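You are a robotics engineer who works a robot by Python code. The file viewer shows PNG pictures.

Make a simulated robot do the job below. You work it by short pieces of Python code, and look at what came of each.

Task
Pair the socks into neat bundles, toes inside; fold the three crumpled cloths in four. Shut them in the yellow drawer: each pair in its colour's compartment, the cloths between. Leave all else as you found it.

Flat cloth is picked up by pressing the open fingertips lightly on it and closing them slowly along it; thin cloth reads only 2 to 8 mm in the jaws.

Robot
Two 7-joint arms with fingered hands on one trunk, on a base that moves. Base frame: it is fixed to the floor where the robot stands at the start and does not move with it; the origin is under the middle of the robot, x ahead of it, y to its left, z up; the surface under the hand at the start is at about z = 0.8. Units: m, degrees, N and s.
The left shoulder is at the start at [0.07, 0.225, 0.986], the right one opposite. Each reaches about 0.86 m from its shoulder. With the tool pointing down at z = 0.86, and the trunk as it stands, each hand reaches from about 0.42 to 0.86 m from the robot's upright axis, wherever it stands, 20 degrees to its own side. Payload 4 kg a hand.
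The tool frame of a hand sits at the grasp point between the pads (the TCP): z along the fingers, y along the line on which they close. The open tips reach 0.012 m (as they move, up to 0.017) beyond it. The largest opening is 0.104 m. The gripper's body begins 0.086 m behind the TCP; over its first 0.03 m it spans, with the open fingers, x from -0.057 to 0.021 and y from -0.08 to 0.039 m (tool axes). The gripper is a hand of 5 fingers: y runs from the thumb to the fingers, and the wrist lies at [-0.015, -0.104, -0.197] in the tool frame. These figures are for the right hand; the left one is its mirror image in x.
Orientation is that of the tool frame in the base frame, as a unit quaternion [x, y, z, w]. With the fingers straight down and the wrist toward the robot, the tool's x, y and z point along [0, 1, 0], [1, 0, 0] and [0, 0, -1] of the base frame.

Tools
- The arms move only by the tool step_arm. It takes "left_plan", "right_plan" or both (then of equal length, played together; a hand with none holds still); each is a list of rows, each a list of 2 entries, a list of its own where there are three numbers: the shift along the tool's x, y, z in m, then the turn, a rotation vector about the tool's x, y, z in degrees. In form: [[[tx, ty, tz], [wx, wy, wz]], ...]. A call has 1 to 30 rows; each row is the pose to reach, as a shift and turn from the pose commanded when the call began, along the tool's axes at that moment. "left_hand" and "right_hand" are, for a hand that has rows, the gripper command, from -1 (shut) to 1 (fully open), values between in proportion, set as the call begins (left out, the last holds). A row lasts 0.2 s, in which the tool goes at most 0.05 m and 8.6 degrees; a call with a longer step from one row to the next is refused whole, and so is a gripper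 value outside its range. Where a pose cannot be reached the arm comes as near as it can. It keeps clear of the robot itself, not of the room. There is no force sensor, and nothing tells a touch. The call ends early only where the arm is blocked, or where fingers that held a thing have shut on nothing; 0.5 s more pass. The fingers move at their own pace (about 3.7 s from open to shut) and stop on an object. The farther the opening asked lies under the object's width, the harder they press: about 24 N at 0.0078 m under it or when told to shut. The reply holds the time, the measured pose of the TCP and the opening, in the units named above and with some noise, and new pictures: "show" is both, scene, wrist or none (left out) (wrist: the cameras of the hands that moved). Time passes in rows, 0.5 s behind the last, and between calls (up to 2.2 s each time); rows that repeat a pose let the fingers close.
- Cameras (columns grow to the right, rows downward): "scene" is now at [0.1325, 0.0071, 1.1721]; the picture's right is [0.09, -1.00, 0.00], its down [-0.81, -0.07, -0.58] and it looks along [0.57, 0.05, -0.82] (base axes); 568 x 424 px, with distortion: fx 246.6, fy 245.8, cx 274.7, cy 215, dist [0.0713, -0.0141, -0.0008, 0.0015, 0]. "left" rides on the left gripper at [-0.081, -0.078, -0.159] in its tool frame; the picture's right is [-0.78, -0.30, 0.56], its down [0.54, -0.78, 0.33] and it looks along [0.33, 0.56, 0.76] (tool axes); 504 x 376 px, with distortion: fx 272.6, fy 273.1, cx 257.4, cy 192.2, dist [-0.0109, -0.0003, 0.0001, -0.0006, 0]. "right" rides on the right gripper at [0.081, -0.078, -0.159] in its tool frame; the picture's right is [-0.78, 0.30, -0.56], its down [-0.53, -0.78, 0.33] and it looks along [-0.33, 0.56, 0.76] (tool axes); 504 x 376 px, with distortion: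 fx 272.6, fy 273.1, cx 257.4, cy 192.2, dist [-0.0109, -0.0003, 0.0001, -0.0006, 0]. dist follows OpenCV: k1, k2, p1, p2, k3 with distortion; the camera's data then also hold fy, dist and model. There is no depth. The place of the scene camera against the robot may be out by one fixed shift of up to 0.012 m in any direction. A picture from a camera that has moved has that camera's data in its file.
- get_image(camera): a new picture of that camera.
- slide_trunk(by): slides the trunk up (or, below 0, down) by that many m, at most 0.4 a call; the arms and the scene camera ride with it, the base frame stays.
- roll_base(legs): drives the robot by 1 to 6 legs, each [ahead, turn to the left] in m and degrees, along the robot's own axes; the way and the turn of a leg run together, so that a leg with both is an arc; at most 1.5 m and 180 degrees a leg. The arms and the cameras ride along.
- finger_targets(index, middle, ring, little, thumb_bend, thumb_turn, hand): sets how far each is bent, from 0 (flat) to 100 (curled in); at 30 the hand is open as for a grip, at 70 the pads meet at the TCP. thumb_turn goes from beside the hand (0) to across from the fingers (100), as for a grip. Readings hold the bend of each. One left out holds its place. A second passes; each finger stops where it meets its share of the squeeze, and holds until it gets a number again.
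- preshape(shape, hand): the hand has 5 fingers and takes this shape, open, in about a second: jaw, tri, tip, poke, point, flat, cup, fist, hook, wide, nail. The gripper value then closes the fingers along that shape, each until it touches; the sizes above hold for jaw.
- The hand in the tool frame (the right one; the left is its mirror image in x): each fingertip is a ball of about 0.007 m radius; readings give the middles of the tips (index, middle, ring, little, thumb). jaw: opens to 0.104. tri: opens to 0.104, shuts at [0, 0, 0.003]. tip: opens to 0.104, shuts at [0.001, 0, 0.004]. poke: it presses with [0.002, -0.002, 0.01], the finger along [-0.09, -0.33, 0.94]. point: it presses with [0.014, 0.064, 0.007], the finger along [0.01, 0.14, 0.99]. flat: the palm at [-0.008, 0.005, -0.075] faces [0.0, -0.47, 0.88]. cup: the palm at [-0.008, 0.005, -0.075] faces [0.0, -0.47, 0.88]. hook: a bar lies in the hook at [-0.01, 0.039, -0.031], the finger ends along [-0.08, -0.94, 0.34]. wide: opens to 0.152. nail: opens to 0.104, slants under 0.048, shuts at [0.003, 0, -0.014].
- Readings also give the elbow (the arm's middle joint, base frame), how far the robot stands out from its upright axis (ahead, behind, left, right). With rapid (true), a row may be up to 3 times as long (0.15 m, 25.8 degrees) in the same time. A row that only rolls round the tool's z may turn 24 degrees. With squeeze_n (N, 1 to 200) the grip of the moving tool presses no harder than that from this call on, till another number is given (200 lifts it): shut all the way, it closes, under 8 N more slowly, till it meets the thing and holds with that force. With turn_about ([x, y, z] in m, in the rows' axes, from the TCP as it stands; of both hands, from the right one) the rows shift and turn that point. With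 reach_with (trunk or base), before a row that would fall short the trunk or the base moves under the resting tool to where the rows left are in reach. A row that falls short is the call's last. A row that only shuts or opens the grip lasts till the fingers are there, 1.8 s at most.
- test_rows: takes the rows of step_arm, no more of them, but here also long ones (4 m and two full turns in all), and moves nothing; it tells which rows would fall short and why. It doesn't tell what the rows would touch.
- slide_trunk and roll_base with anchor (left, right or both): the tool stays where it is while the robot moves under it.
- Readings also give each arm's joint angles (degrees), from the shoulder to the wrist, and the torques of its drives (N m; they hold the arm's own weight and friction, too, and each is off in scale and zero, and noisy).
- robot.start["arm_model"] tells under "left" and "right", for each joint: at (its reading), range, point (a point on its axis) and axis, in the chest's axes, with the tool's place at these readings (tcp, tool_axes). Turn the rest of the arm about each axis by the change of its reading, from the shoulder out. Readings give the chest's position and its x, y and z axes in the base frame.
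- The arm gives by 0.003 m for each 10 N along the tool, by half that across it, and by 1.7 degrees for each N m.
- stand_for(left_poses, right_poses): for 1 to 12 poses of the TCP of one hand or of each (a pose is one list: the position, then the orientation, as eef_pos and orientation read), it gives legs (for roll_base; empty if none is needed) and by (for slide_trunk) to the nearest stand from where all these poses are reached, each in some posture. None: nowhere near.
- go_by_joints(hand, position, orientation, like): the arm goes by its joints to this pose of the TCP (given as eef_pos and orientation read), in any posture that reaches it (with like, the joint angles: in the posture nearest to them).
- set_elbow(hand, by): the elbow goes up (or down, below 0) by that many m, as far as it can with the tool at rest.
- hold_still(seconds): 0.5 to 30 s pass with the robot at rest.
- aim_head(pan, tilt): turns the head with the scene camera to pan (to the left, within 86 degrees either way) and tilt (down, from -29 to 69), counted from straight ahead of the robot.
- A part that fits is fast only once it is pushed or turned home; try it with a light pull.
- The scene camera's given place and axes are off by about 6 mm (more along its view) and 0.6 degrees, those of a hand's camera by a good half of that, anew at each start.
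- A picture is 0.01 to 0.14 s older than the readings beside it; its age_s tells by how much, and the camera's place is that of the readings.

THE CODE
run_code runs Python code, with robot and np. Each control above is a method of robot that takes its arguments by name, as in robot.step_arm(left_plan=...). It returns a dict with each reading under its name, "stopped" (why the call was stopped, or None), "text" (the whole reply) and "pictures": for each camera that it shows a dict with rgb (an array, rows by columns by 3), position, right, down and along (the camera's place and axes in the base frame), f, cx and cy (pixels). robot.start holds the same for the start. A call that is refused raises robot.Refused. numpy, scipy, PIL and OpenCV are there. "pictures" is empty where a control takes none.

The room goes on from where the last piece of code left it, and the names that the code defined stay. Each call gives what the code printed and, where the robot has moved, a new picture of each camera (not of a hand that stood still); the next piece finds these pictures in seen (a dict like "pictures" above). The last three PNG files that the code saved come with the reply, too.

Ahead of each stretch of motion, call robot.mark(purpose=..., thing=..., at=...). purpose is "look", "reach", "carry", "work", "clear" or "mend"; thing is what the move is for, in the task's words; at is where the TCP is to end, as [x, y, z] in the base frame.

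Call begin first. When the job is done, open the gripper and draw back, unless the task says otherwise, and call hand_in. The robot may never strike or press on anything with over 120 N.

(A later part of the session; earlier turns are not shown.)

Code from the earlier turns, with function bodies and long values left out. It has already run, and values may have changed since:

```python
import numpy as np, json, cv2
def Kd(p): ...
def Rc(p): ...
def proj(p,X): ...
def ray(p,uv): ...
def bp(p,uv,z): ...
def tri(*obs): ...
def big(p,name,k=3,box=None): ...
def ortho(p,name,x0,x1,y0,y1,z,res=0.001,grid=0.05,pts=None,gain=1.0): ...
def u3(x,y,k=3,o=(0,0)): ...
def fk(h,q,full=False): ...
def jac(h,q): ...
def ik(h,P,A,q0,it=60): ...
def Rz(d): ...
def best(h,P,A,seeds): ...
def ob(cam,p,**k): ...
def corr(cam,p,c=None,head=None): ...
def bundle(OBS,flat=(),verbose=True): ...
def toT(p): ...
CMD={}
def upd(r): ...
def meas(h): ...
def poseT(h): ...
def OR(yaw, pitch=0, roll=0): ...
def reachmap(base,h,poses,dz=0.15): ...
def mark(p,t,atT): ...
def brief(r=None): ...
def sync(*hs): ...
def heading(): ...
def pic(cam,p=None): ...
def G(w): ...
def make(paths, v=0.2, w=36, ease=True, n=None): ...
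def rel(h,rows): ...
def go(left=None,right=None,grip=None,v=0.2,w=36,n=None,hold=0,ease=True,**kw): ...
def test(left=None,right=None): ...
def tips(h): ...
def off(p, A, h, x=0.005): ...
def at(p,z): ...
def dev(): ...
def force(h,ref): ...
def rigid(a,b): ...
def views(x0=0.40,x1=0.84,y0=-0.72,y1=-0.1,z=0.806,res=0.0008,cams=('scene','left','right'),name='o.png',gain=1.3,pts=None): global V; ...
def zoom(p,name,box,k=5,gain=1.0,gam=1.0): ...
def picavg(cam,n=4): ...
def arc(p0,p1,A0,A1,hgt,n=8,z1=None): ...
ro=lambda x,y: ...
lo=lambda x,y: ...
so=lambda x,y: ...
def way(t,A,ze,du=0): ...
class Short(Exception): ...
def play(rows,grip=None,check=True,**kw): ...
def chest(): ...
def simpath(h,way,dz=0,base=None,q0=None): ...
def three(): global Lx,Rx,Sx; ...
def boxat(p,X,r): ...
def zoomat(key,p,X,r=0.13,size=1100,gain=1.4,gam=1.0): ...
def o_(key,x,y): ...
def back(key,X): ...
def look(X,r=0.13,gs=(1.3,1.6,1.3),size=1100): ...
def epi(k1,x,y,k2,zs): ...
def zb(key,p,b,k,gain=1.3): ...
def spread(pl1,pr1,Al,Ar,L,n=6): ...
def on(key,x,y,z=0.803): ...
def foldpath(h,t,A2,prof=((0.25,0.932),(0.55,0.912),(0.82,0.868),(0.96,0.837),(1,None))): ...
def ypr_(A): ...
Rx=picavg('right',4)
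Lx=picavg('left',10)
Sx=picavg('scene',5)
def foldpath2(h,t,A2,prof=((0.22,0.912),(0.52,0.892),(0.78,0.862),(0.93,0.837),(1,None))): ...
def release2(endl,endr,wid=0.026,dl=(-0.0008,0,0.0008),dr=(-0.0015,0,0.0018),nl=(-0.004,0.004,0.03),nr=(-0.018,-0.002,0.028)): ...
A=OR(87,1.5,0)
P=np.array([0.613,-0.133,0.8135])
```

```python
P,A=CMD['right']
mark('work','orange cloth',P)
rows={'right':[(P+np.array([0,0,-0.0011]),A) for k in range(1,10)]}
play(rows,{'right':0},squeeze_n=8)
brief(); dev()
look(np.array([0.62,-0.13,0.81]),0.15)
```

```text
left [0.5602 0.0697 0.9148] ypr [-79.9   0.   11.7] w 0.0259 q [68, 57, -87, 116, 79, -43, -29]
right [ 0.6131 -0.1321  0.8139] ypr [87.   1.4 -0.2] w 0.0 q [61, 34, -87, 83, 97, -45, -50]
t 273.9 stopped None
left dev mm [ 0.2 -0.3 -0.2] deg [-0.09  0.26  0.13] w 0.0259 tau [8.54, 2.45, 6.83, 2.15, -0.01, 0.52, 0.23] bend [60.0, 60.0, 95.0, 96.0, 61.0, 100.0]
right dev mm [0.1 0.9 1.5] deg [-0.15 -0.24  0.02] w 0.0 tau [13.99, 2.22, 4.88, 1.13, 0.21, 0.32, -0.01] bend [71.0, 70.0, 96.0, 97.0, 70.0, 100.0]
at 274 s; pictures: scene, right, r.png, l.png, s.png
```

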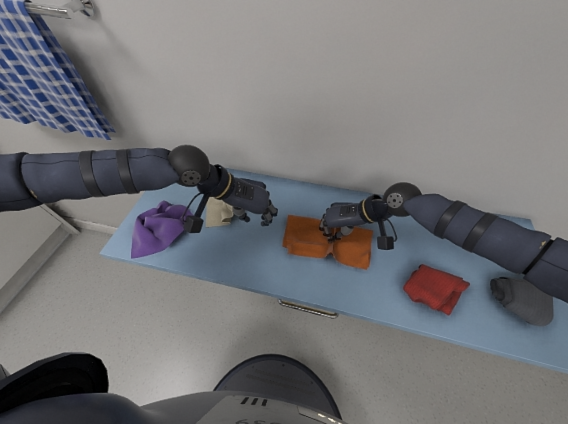

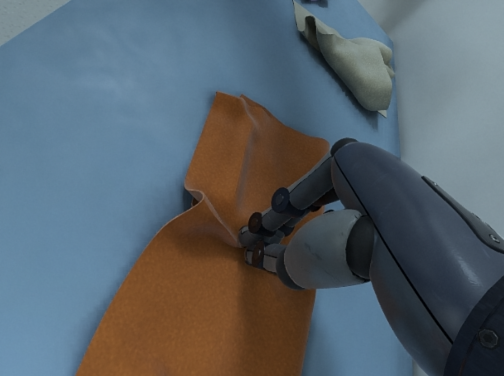

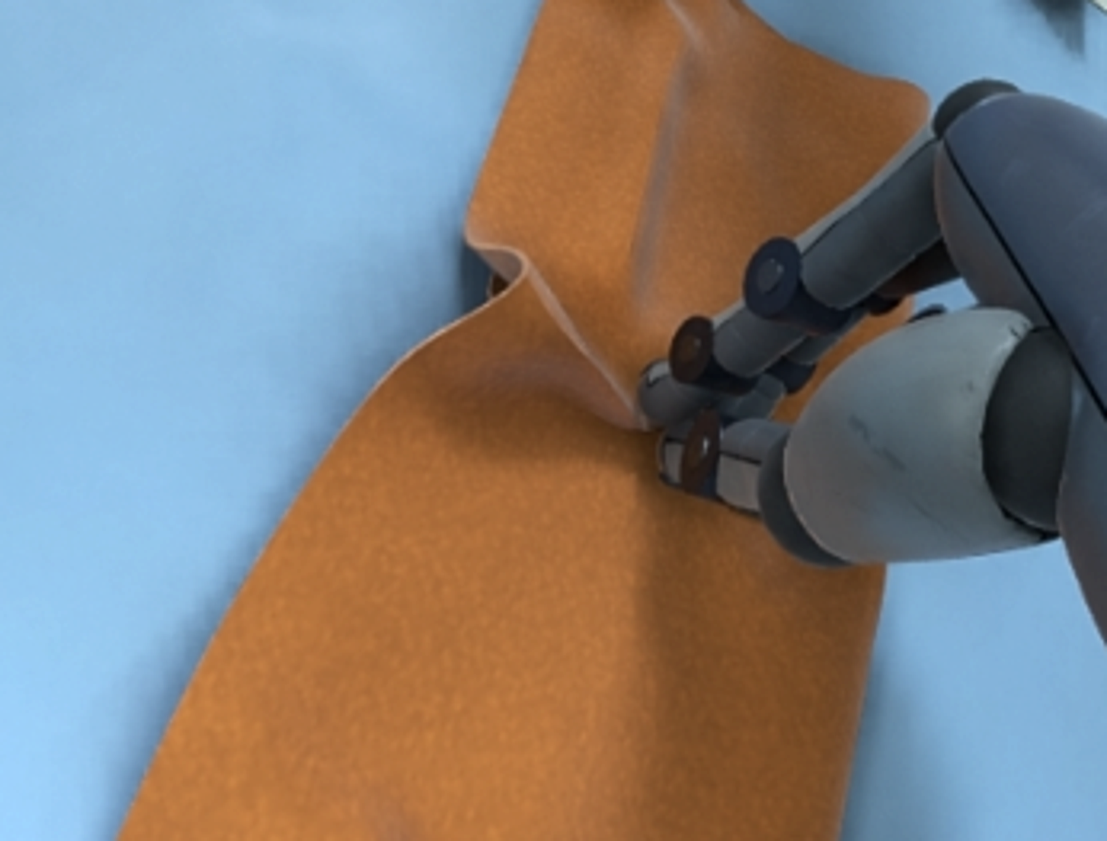

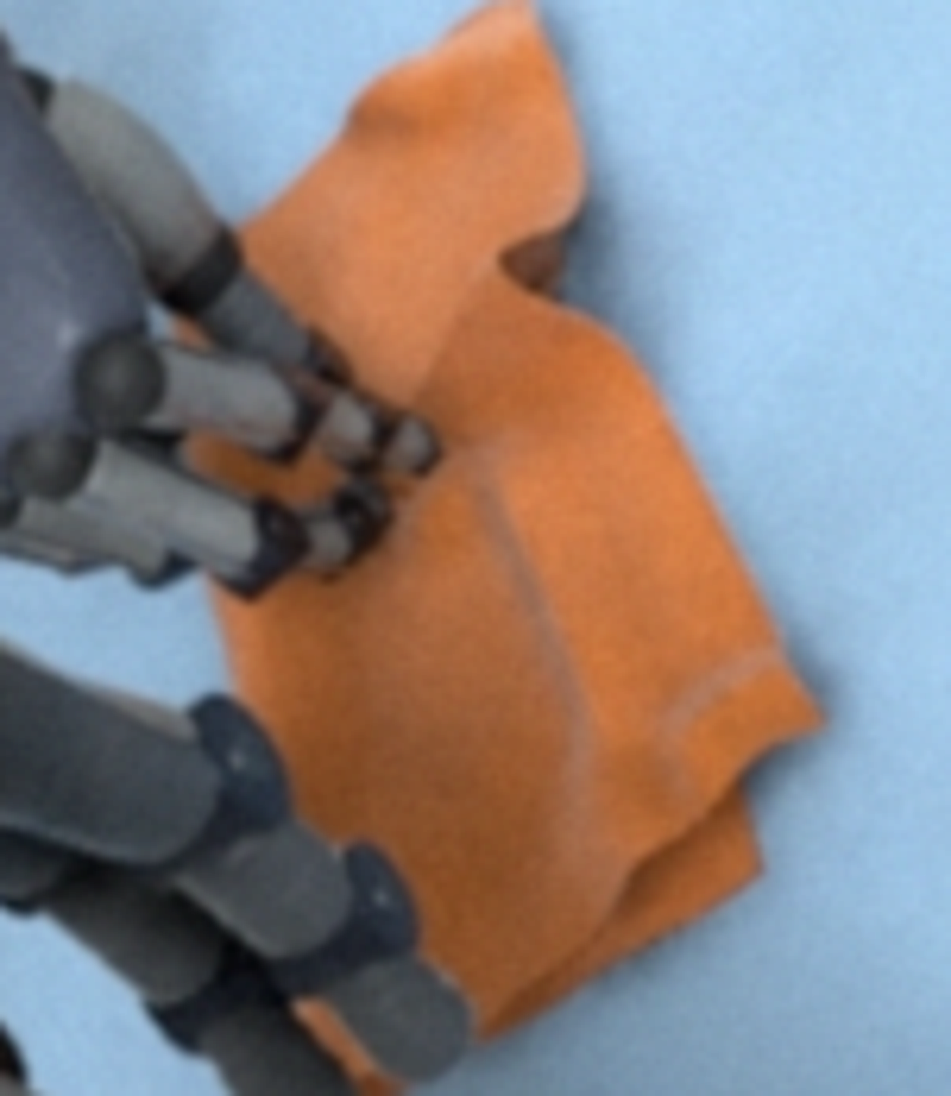

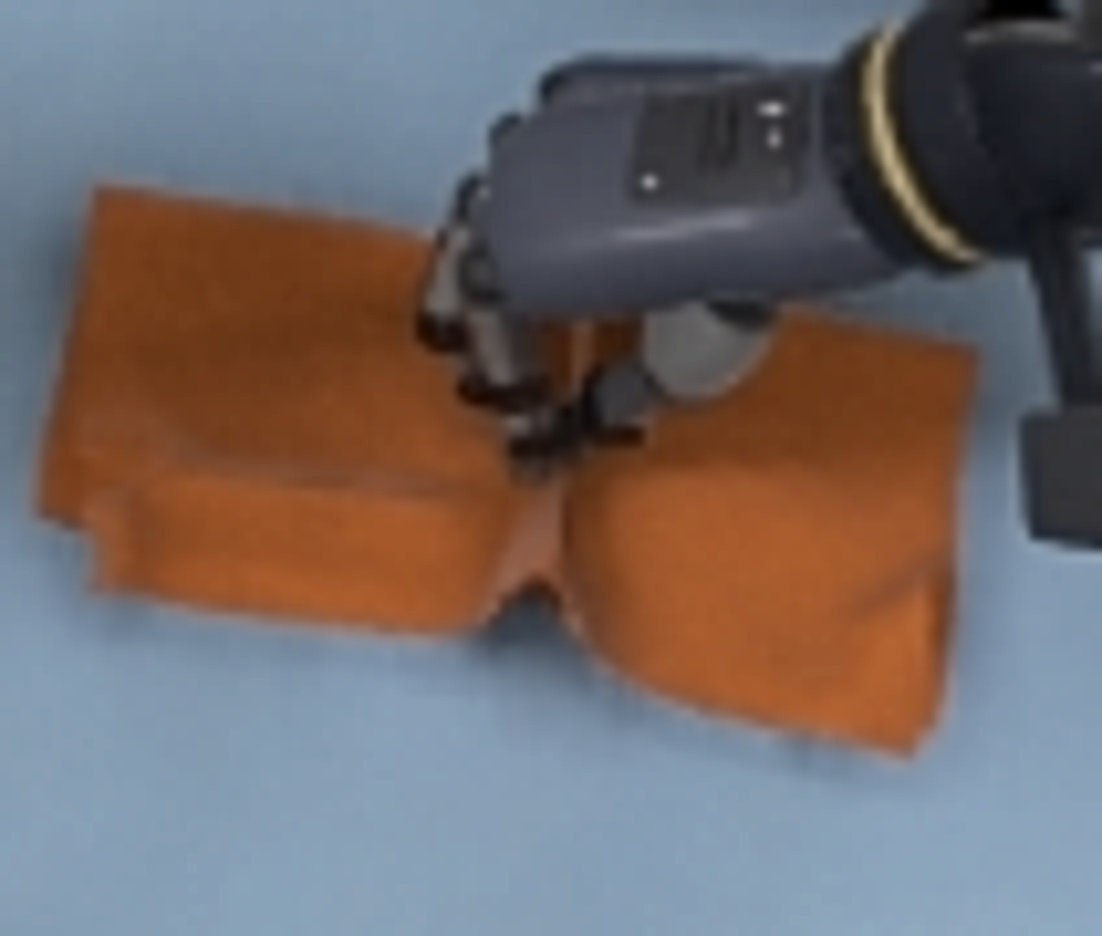

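```python
print('LL',on('l',763,878),on('s',38,518),'TL',on('l',826,718,0.804),on('s',90,590,0.804))
print('foldL',on('s',95,187,0.808),'foldR',on('s',978,350,0.808),'TR',on('s',912,760,0.804),'LR',on('s',938,725))
views(0.50,0.75,-0.30,0.04,0.805,0.0006)
zoomat('a',Rx,np.array([0.56,-0.13,0.815]),0.04,800,1.9)
zoomat('b',Lx,np.array([0.56,-0.13,0.815]),0.04,800,1.9)
```

```text
LL [ 5.62305195e-01 -2.38609381e-04  8.03000000e-01] [ 0.56077966 -0.00233035  0.803     ] TL [ 0.54092347 -0.0210581   0.804     ] [ 0.54245392 -0.02057383  0.804     ]
foldL [0.66956416 0.00475273 0.808     ] foldR [ 0.67314095 -0.24634475  0.808     ] TR [ 0.54615411 -0.23262379  0.804     ] LR [ 0.5580116  -0.23909002  0.803     ]
at 274 s; pictures: o.png, a.png, b.png
```

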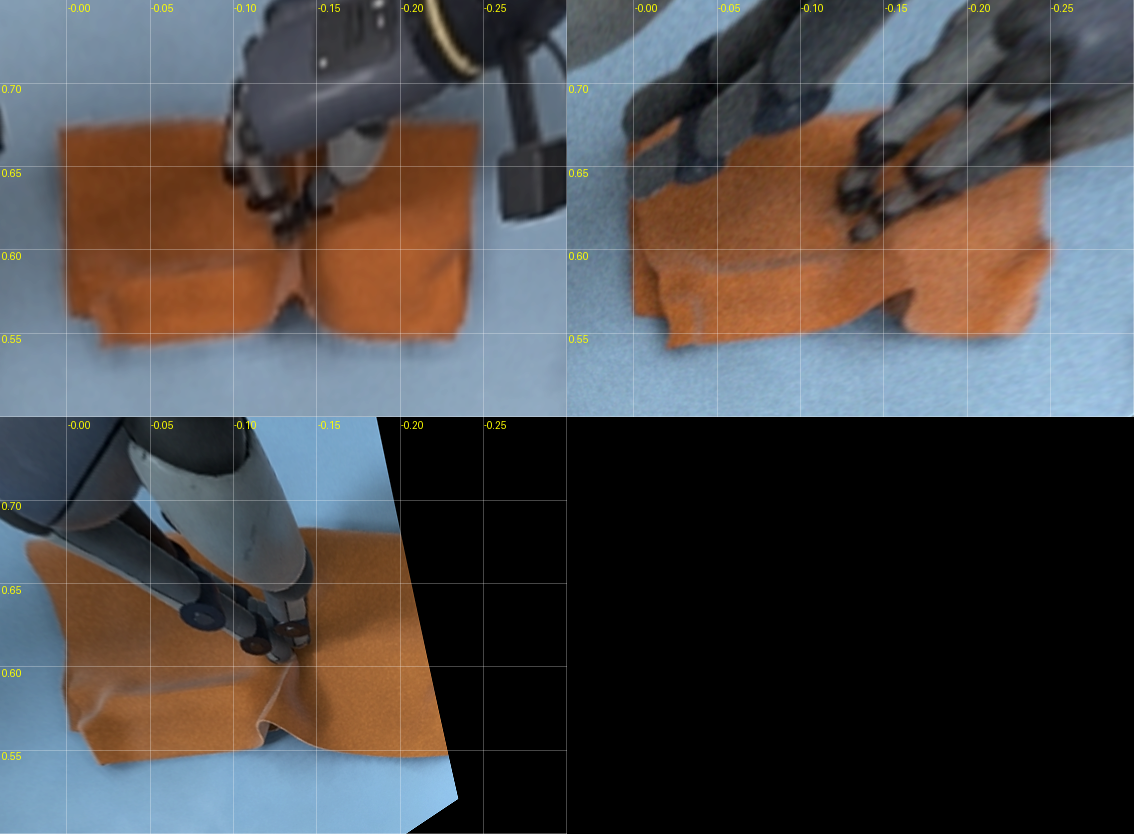

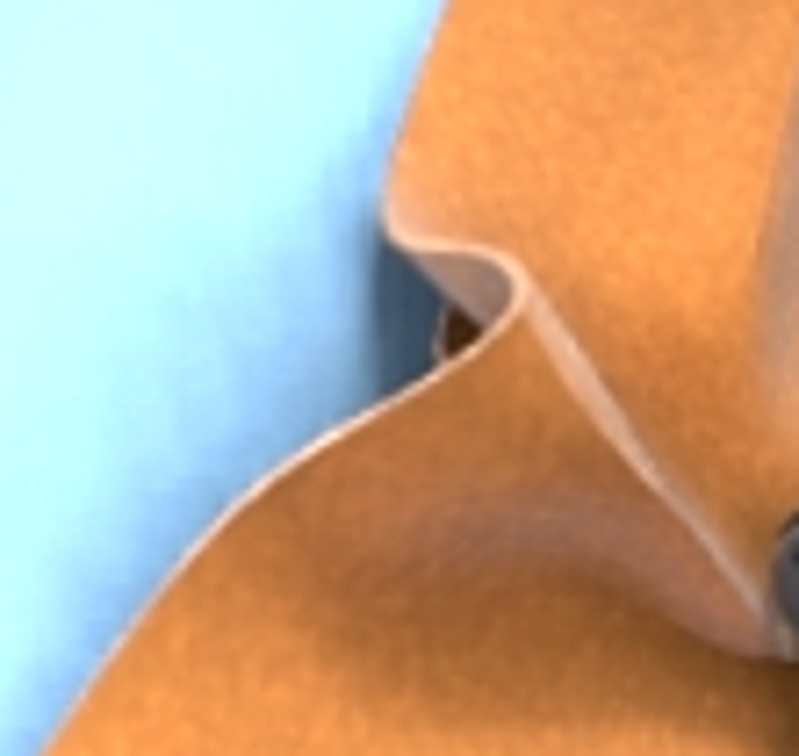

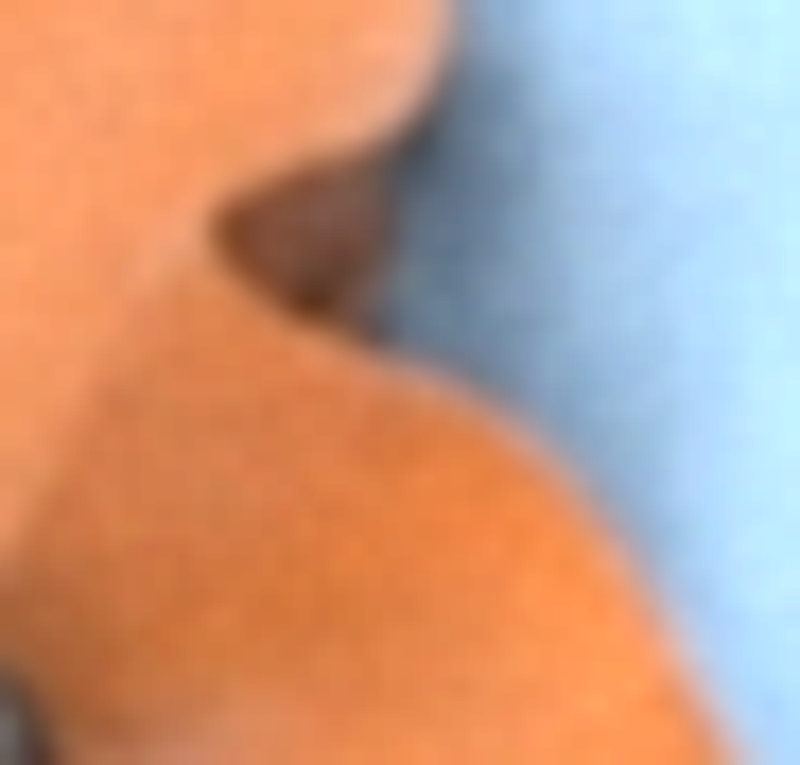

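```python
P,A=CMD['right']
mark('mend','orange cloth',P)
A2=OR(87,0,0)
rows={'right':[(P+np.array([0,0,-0.0003]),A2) for k in range(1,8)]+[(P+np.array([0.002,0,0.008]),A2),(P+np.array([0.012,0,0.025]),A2),(P+np.array([0.03,0,0.04]),A2)]}
play(rows,{'right':0.036})
brief(); dev()
views(0.50,0.75,-0.30,0.04,0.805,0.0006)
```

```text
left [0.5606 0.0698 0.9146] ypr [-79.9   0.   11.7] w 0.0259 q [68, 57, -87, 116, 79, -43, -29]
right [ 0.6434 -0.1328  0.8524] ypr [87.   0.2 -0. ] w 0.0355 q [66, 32, -86, 80, 100, -50, -50]
t 276.6 stopped None
left dev mm [ 0.6 -0.2 -0.4] deg [-0.09  0.26  0.13] w 0.0259 tau [8.74, 2.46, 6.8, 2.08, 0.03, 0.53, 0.19] bend [60.0, 60.0, 95.0, 96.0, 61.0, 100.0]
right dev mm [ 0.4  0.2 -0. ] deg [ 0.23 -0.03  0.02] w 0.0355 tau [16.11, 1.0, 6.26, 1.51, 0.36, 0.52, 0.07] bend [56.0, 56.0, 95.0, 96.0, 56.0, 100.0]
at 277 s; pictures: scene, right, o.png
```

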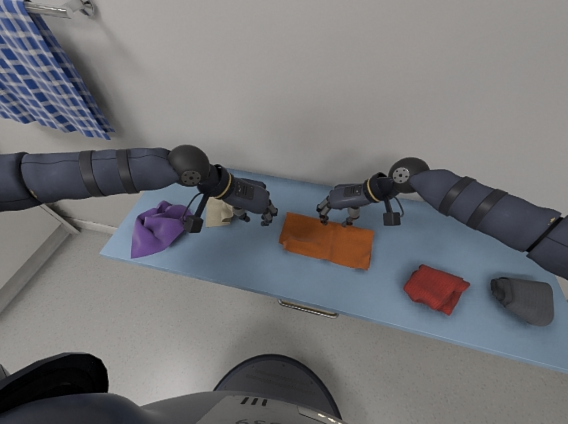

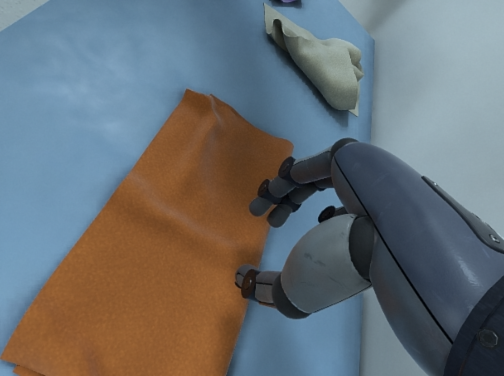

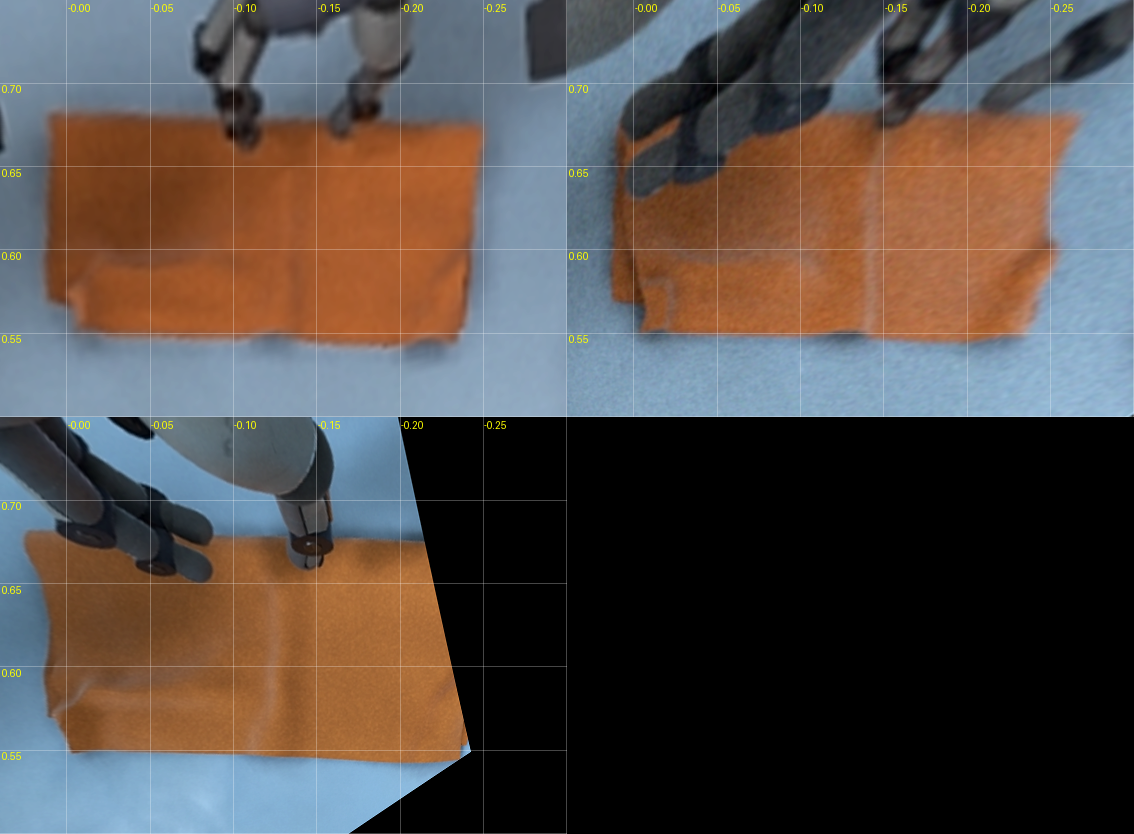

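```python
Al=OR(-92,0.8,5); Ar=OR(88,0.8,5)
PL=np.array([0.575,-0.115,0.8118]); PR=np.array([0.663,-0.1195,0.8118])
wl=[(at(PL,0.865)+[-0.004,0.03,0],OR(-90,0,7)),(at(PL,0.832),Al),(PL,Al)]
wr=[(at(PR,0.85)+[0.002,0,0],OR(88,0.8,6)),(at(PR,0.832),Ar),(PR,Ar)]
fin_l=[(at(PL,0.94),Al),(PL+[0,-0.15,0.012],OR(-92,-26,5))]; fin_r=[(at(PR,0.94),Ar),(PR+[0,-0.15,0.012],OR(88,30,5))]
test(left=wl+fin_l,right=wr+fin_r)
print(simpath('left',wl+fin_l)); print(simpath('right',wr+fin_r))
```

```text
left hand would fall short: row 5 (row 5: the arm would meet the robot's body; short by 0.006 m and 1.0 degrees; no clear posture reaches the last pose from here; it does with the base 0.1 m ahead and 0.0 to the left; it does with the tool turned by [3.0, -13.0, -7.0] degrees about the base axes; with reach_with the robot looks for a place from which the rows are in reach)
left fingertips at the last pose, as now bent (base frame): [[0.617, -0.136, 0.811], [0.635, -0.133, 0.812], [0.646, -0.133, 0.879], [0.656, -0.133, 0.886], [0.618, -0.098, 0.831]]
right fingertips at the last pose, as now bent (base frame): [[0.695, -0.081, 0.834], [0.712, -0.076, 0.832], [0.744, -0.127, 0.866], [0.756, -0.128, 0.871], [0.713, -0.121, 0.809]]
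[(0, [66, 29, -90, 97, 78, -45, -29]), (0, [64, 23, -90, 88, 82, -44, -35]), (0, [62, 22, -91, 86, 82, -42, -38]), (0, [73, 25, -86, 98, 87, -52, -27]), (0, [65, -21, -90, 46, 68, -68, -28])]
[(0, [67, 25, -84, 65, 108, -58, -58]), (0, [65, 24, -84, 64, 107, -56, -59]), (0, [63, 23, -84, 61, 107, -55, -62]), (0, [75, 29, -83, 75, 108, -62, -49]), (0, [51, 34, -65, 41, 137, -79, -105])]
at 277 s; pictures: scene
```

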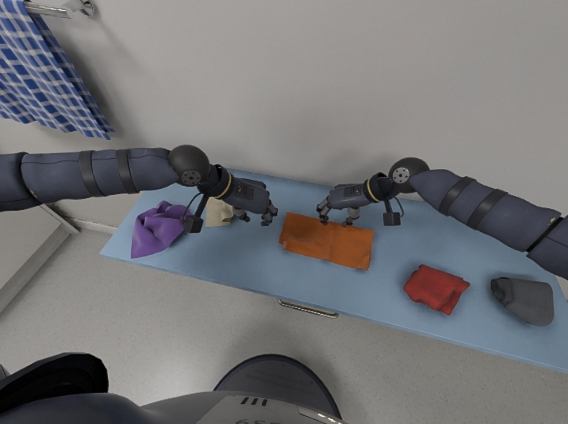

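```python
for du,dv,pl_,pr_ in [(-0.07,-0.15,-12,22),(-0.07,-0.15,-20,28),(-0.07,-0.13,-20,28),(-0.04,-0.14,-15,25)]:
    fl=[(at(PL,0.94),Al),(PL+[du,dv,0.012],OR(-92,pl_,8))]; fr=[(at(PR,0.94),Ar),(PR+[du,dv,0.012],OR(88,pr_,5))]
    print(du,dv,pl_,pr_); t=robot.test_rows(left_plan=rel('left',wl+fl),right_plan=rel('right',wr+fr))['text']; print(t.split('\n')[0][:200])
    print(simpath('left',wl+fl)[-1],simpath('right',wr+fr)[-1])
print(np.array(robot.start['arm_model']['right']['range']))
```

```text
-0.07 -0.15 -12 22
every row is in reach
(0, [68, -6, -101, 79, 64, -53, -5]) (0, [46, 50, -69, 73, 133, -62, -93])
-0.07 -0.15 -20 28
every row is in reach
(0, [69, -12, -102, 73, 67, -60, -6]) (0, [43, 48, -66, 69, 138, -66, -100])
-0.07 -0.13 -20 28
every row is in reach
(0, [70, -8, -102, 77, 66, -60, -5]) (0, [43, 47, -66, 70, 137, -63, -98])
-0.04 -0.14 -15 25
every row is in reach
(0, [69, -8, -100, 73, 68, -54, -12]) (0, [48, 44, -67, 63, 134, -67, -97])
[[ -66.  170.]
 [ -23.  147.]
 [-147.  147.]
 [   2.  144.]
 [-164.  164.]
 [-115.  115.]
 [-172.  172.]]
at 277 s; pictures: scene
```

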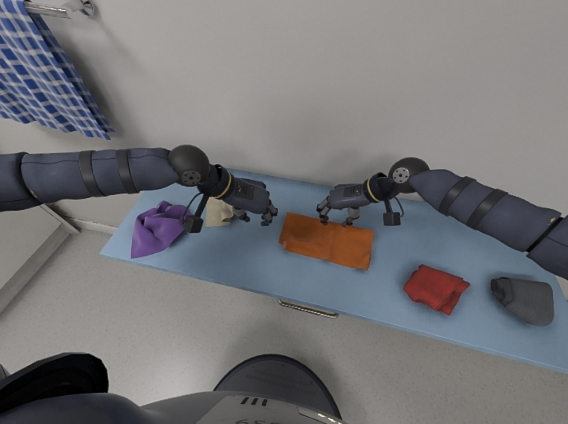

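```python
mark('reach','orange cloth',PL)
go(left=wl,right=wr,grip={'left':0.035},v=0.13)
brief(); dev(); print(tips('left').round(4)[[0,1,4]],tips('right').round(4)[[0,1,4]])
three(); zoomat('r',Rx,PL,0.09,900,1.4); zoomat('l',Lx,PL,0.09,900,1.7); zoomat('s',Sx,(PL+PR)/2,0.16,1000,1.3)
```

```text
left [ 0.5758 -0.1158  0.8137] ypr [-92.    0.8   4.7] w 0.0339 q [62, 22, -91, 85, 83, -42, -38]
right [ 0.6629 -0.1195  0.8126] ypr [88.1  0.9  4.7] w 0.0355 q [62, 23, -83, 61, 106, -56, -62]
t 279.1 stopped None
left dev mm [ 0.8 -0.8  1.9] deg [-0.04  0.25  0.02] w 0.0339 tau [9.68, 0.43, 5.49, 2.19, -0.11, 0.23, 0.15] bend [57.0, 57.0, 95.0, 96.0, 57.0, 100.0]
right dev mm [-0.1  0.   0.8] deg [ 0.04 -0.25  0.14] w 0.0355 tau [16.52, 0.25, 4.73, 1.33, 0.45, 0.34, 0.02] bend [56.0, 56.0, 95.0, 96.0, 56.0, 100.0]
[[ 0.5666 -0.1397  0.8086]
 [ 0.5847 -0.1398  0.811 ]
 [ 0.5775 -0.09    0.8103]] [[ 0.654  -0.0944  0.8097]
 [ 0.6724 -0.0943  0.8083]
 [ 0.6626 -0.1445  0.8097]]
at 279 s; pictures: scene, right, left, r.png, l.png, s.png
```

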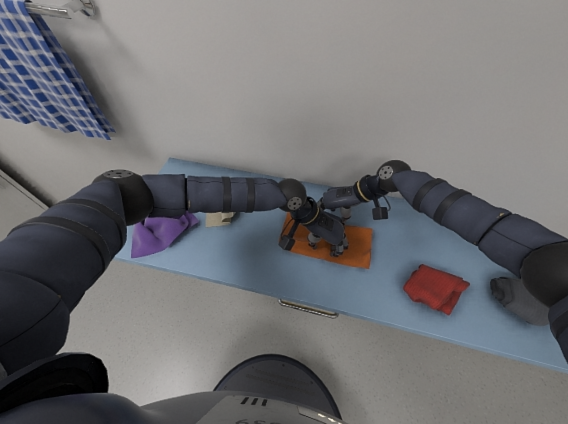

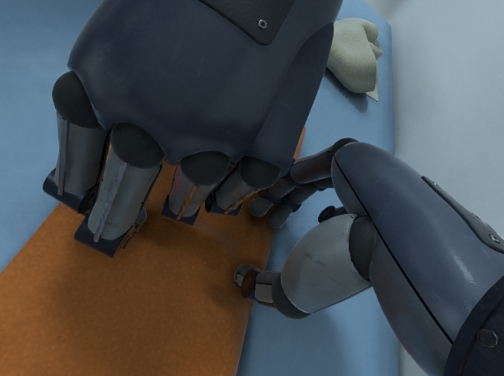

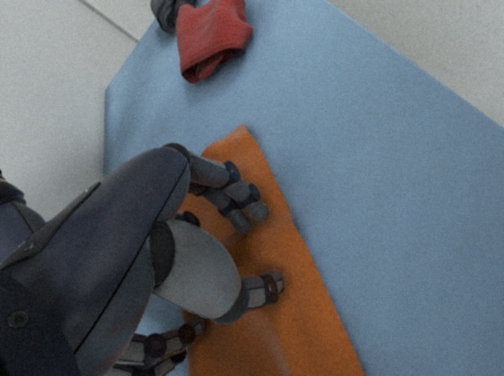

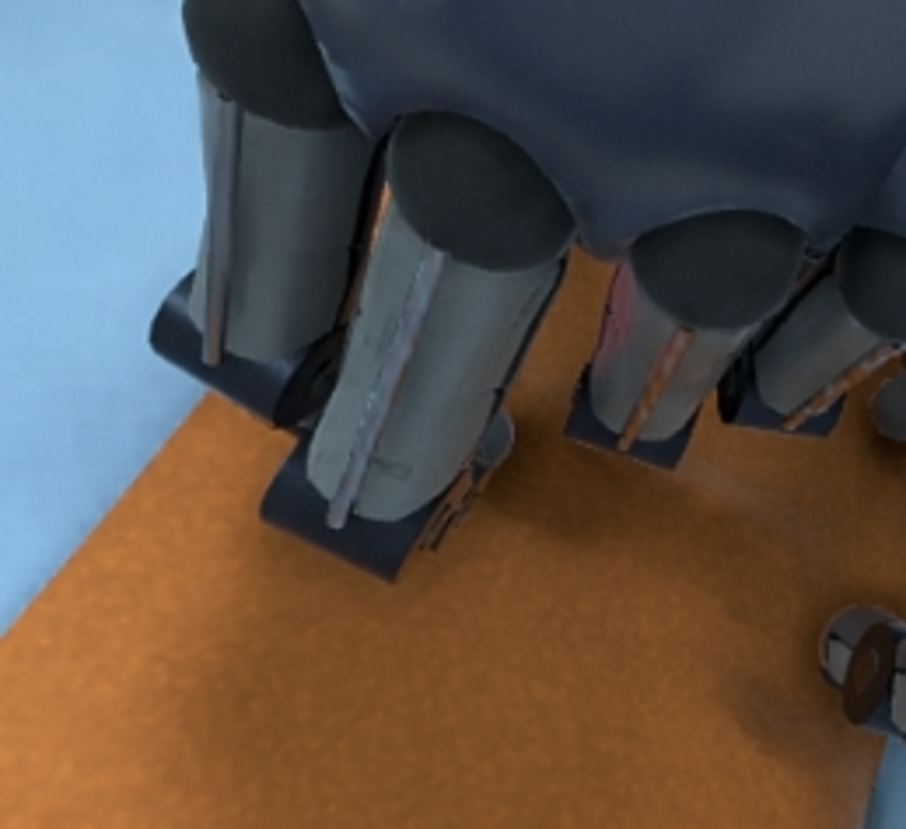

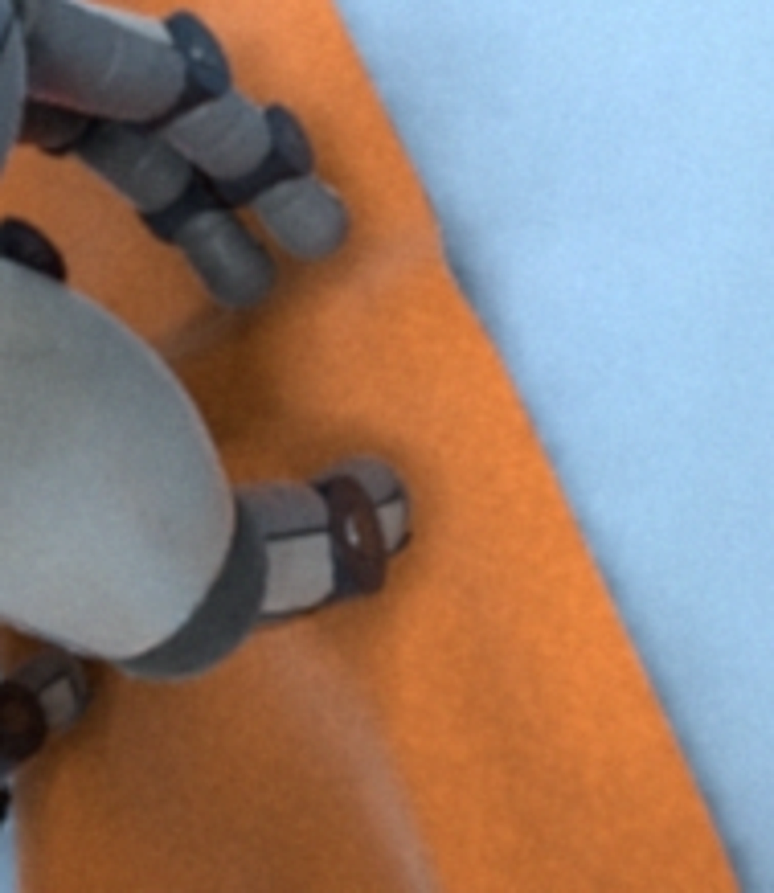

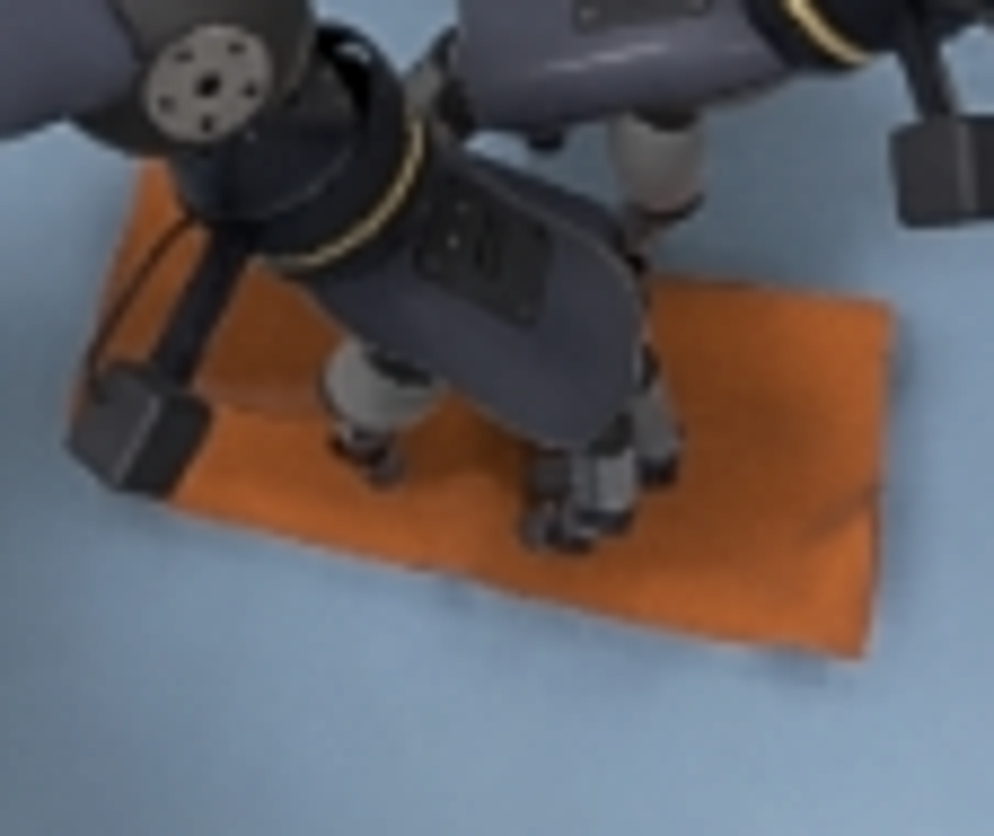

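```python
mark('work','orange cloth',PL)
rows={'left':[(PL+[0,0,-0.0003],OR(-92,1.0,4)) for k in range(8)],'right':[(PR+[0,0,-0.0012],OR(88,0.6,4)) for k in range(8)]}
play(rows,{'left':0,'right':0},squeeze_n=8)
brief(); dev()
three(); zoomat('r',Rx,PL,0.09,900,1.4); zoomat('l',Lx,PL,0.12,900,1.7)
views(0.50,0.75,-0.30,0.04,0.805,0.0006)
```

```text
left [ 0.5756 -0.116   0.8143] ypr [-92.    1.4   4.1] w 0.0 q [62, 22, -91, 85, 85, -42, -39]
right [ 0.6633 -0.1179  0.8134] ypr [88.   0.6  3.7] w 0.0 q [63, 23, -83, 62, 105, -55, -61]
t 281.2 stopped None
left dev mm [ 0.6 -1.   2.8] deg [-0.36 -0.11  0.02] w 0.0 tau [10.18, 0.96, 5.07, 2.37, -0.11, 0.01, 0.2] bend [69.0, 70.0, 95.0, 96.0, 70.0, 100.0]
right dev mm [0.3 1.6 2.8] deg [ 0.02 -0.26  0.04] w 0.0 tau [14.83, 1.07, 4.02, 0.35, 0.09, 0.16, -0.05] bend [71.0, 71.0, 95.0, 96.0, 69.0, 100.0]
at 282 s; pictures: scene, right, left, r.png, l.png, o.png
```

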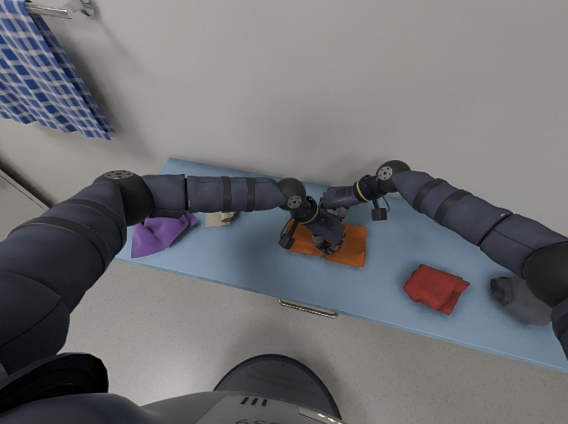

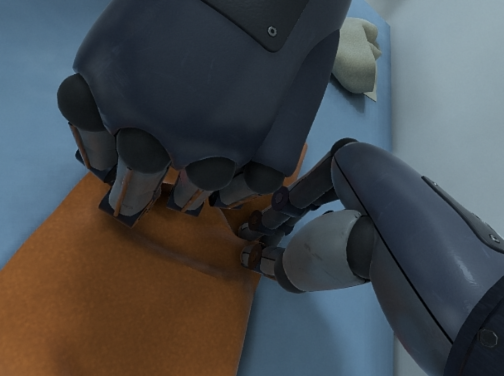

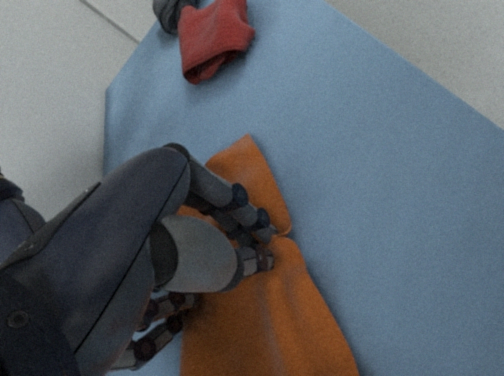

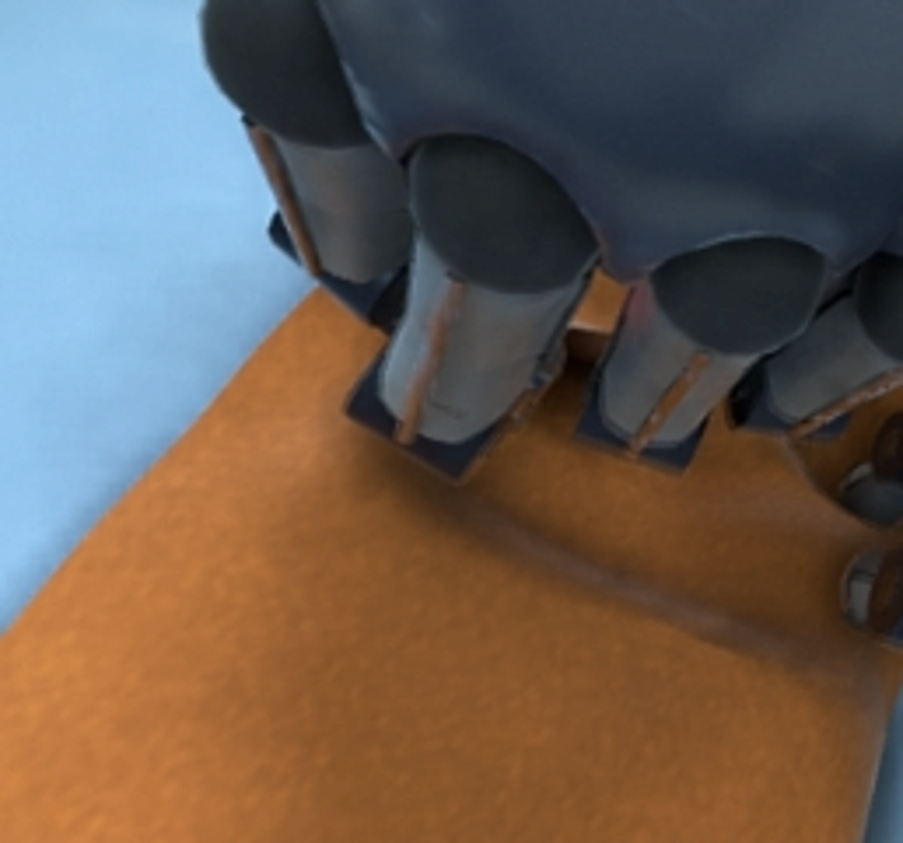

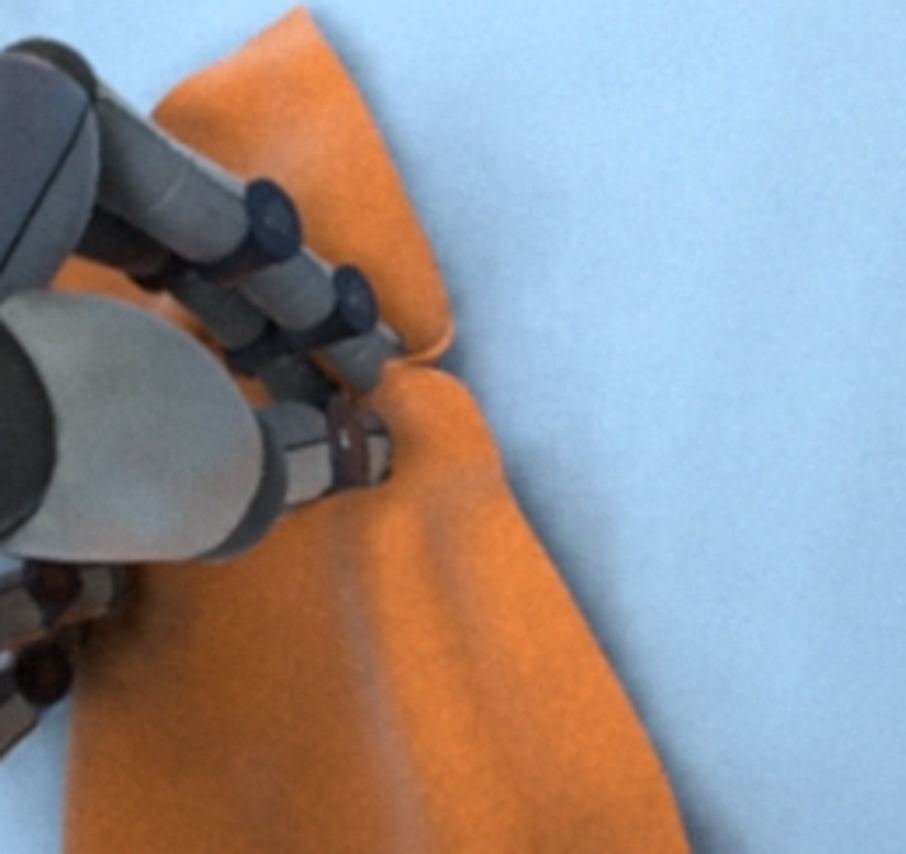

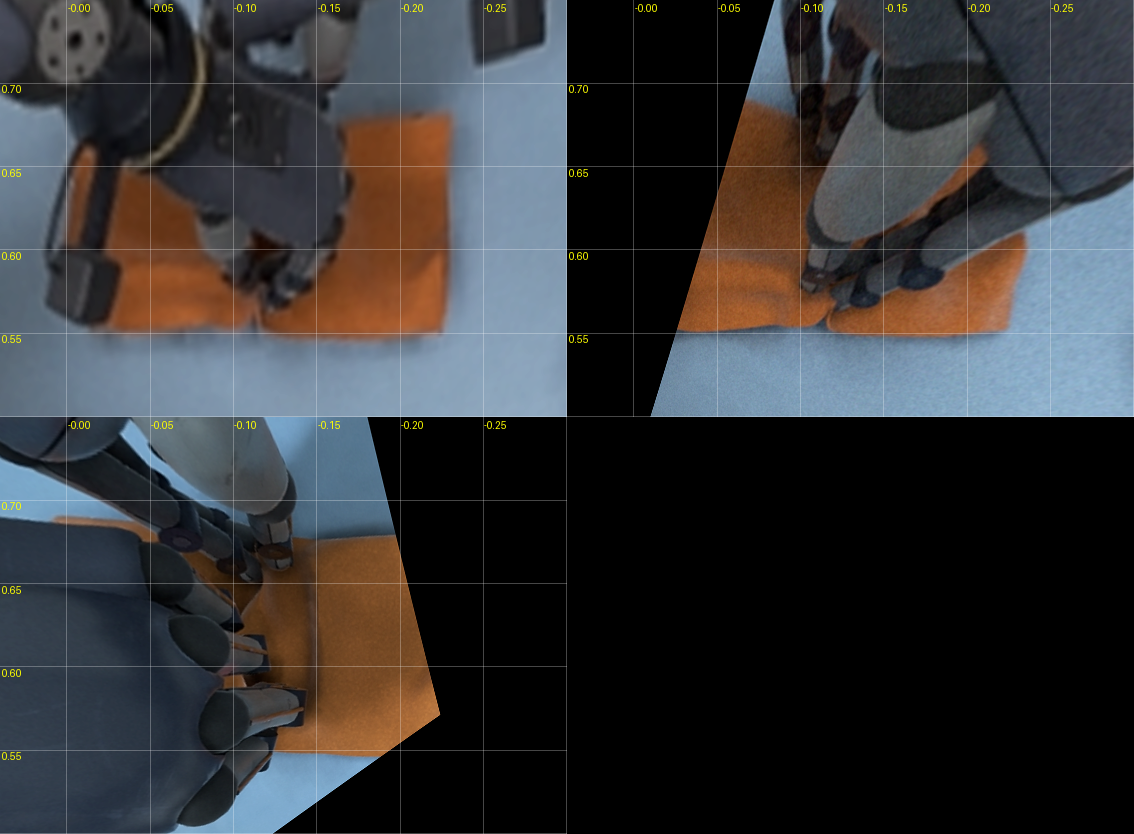

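```python
Al=OR(-92,0,6); Ar=OR(88,0,4)
wl=[(at(PL,0.89),Al),(at(PL,0.925)+[-0.015,0,0],Al),(at(PL,0.94)+[-0.07,-0.005,0],Al)]
wr=[(at(PR,0.89),Ar),(at(PR,0.925)+[-0.015,0,0],Ar),(at(PR,0.94)+[-0.07,-0.003,0],Ar)]
mark('work','orange cloth',wr[-1][0])
go(left=wl,right=wr,v=0.10)
brief()
for i in range(2): pic('scene')
look(np.array([0.55,-0.12,0.88]),0.13)
```

```text
left [ 0.506  -0.1203  0.9405] ypr [-92.    0.    5.9] w 0.0 q [73, 28, -89, 112, 74, -52, -11]
right [ 0.5928 -0.1223  0.94  ] ypr [88.  -0.2  4. ] w 0.0 q [74, 38, -85, 95, 101, -57, -36]
t 284.4 stopped None
at 285 s; pictures: scene, right, left, r.png, l.png, s.png
```

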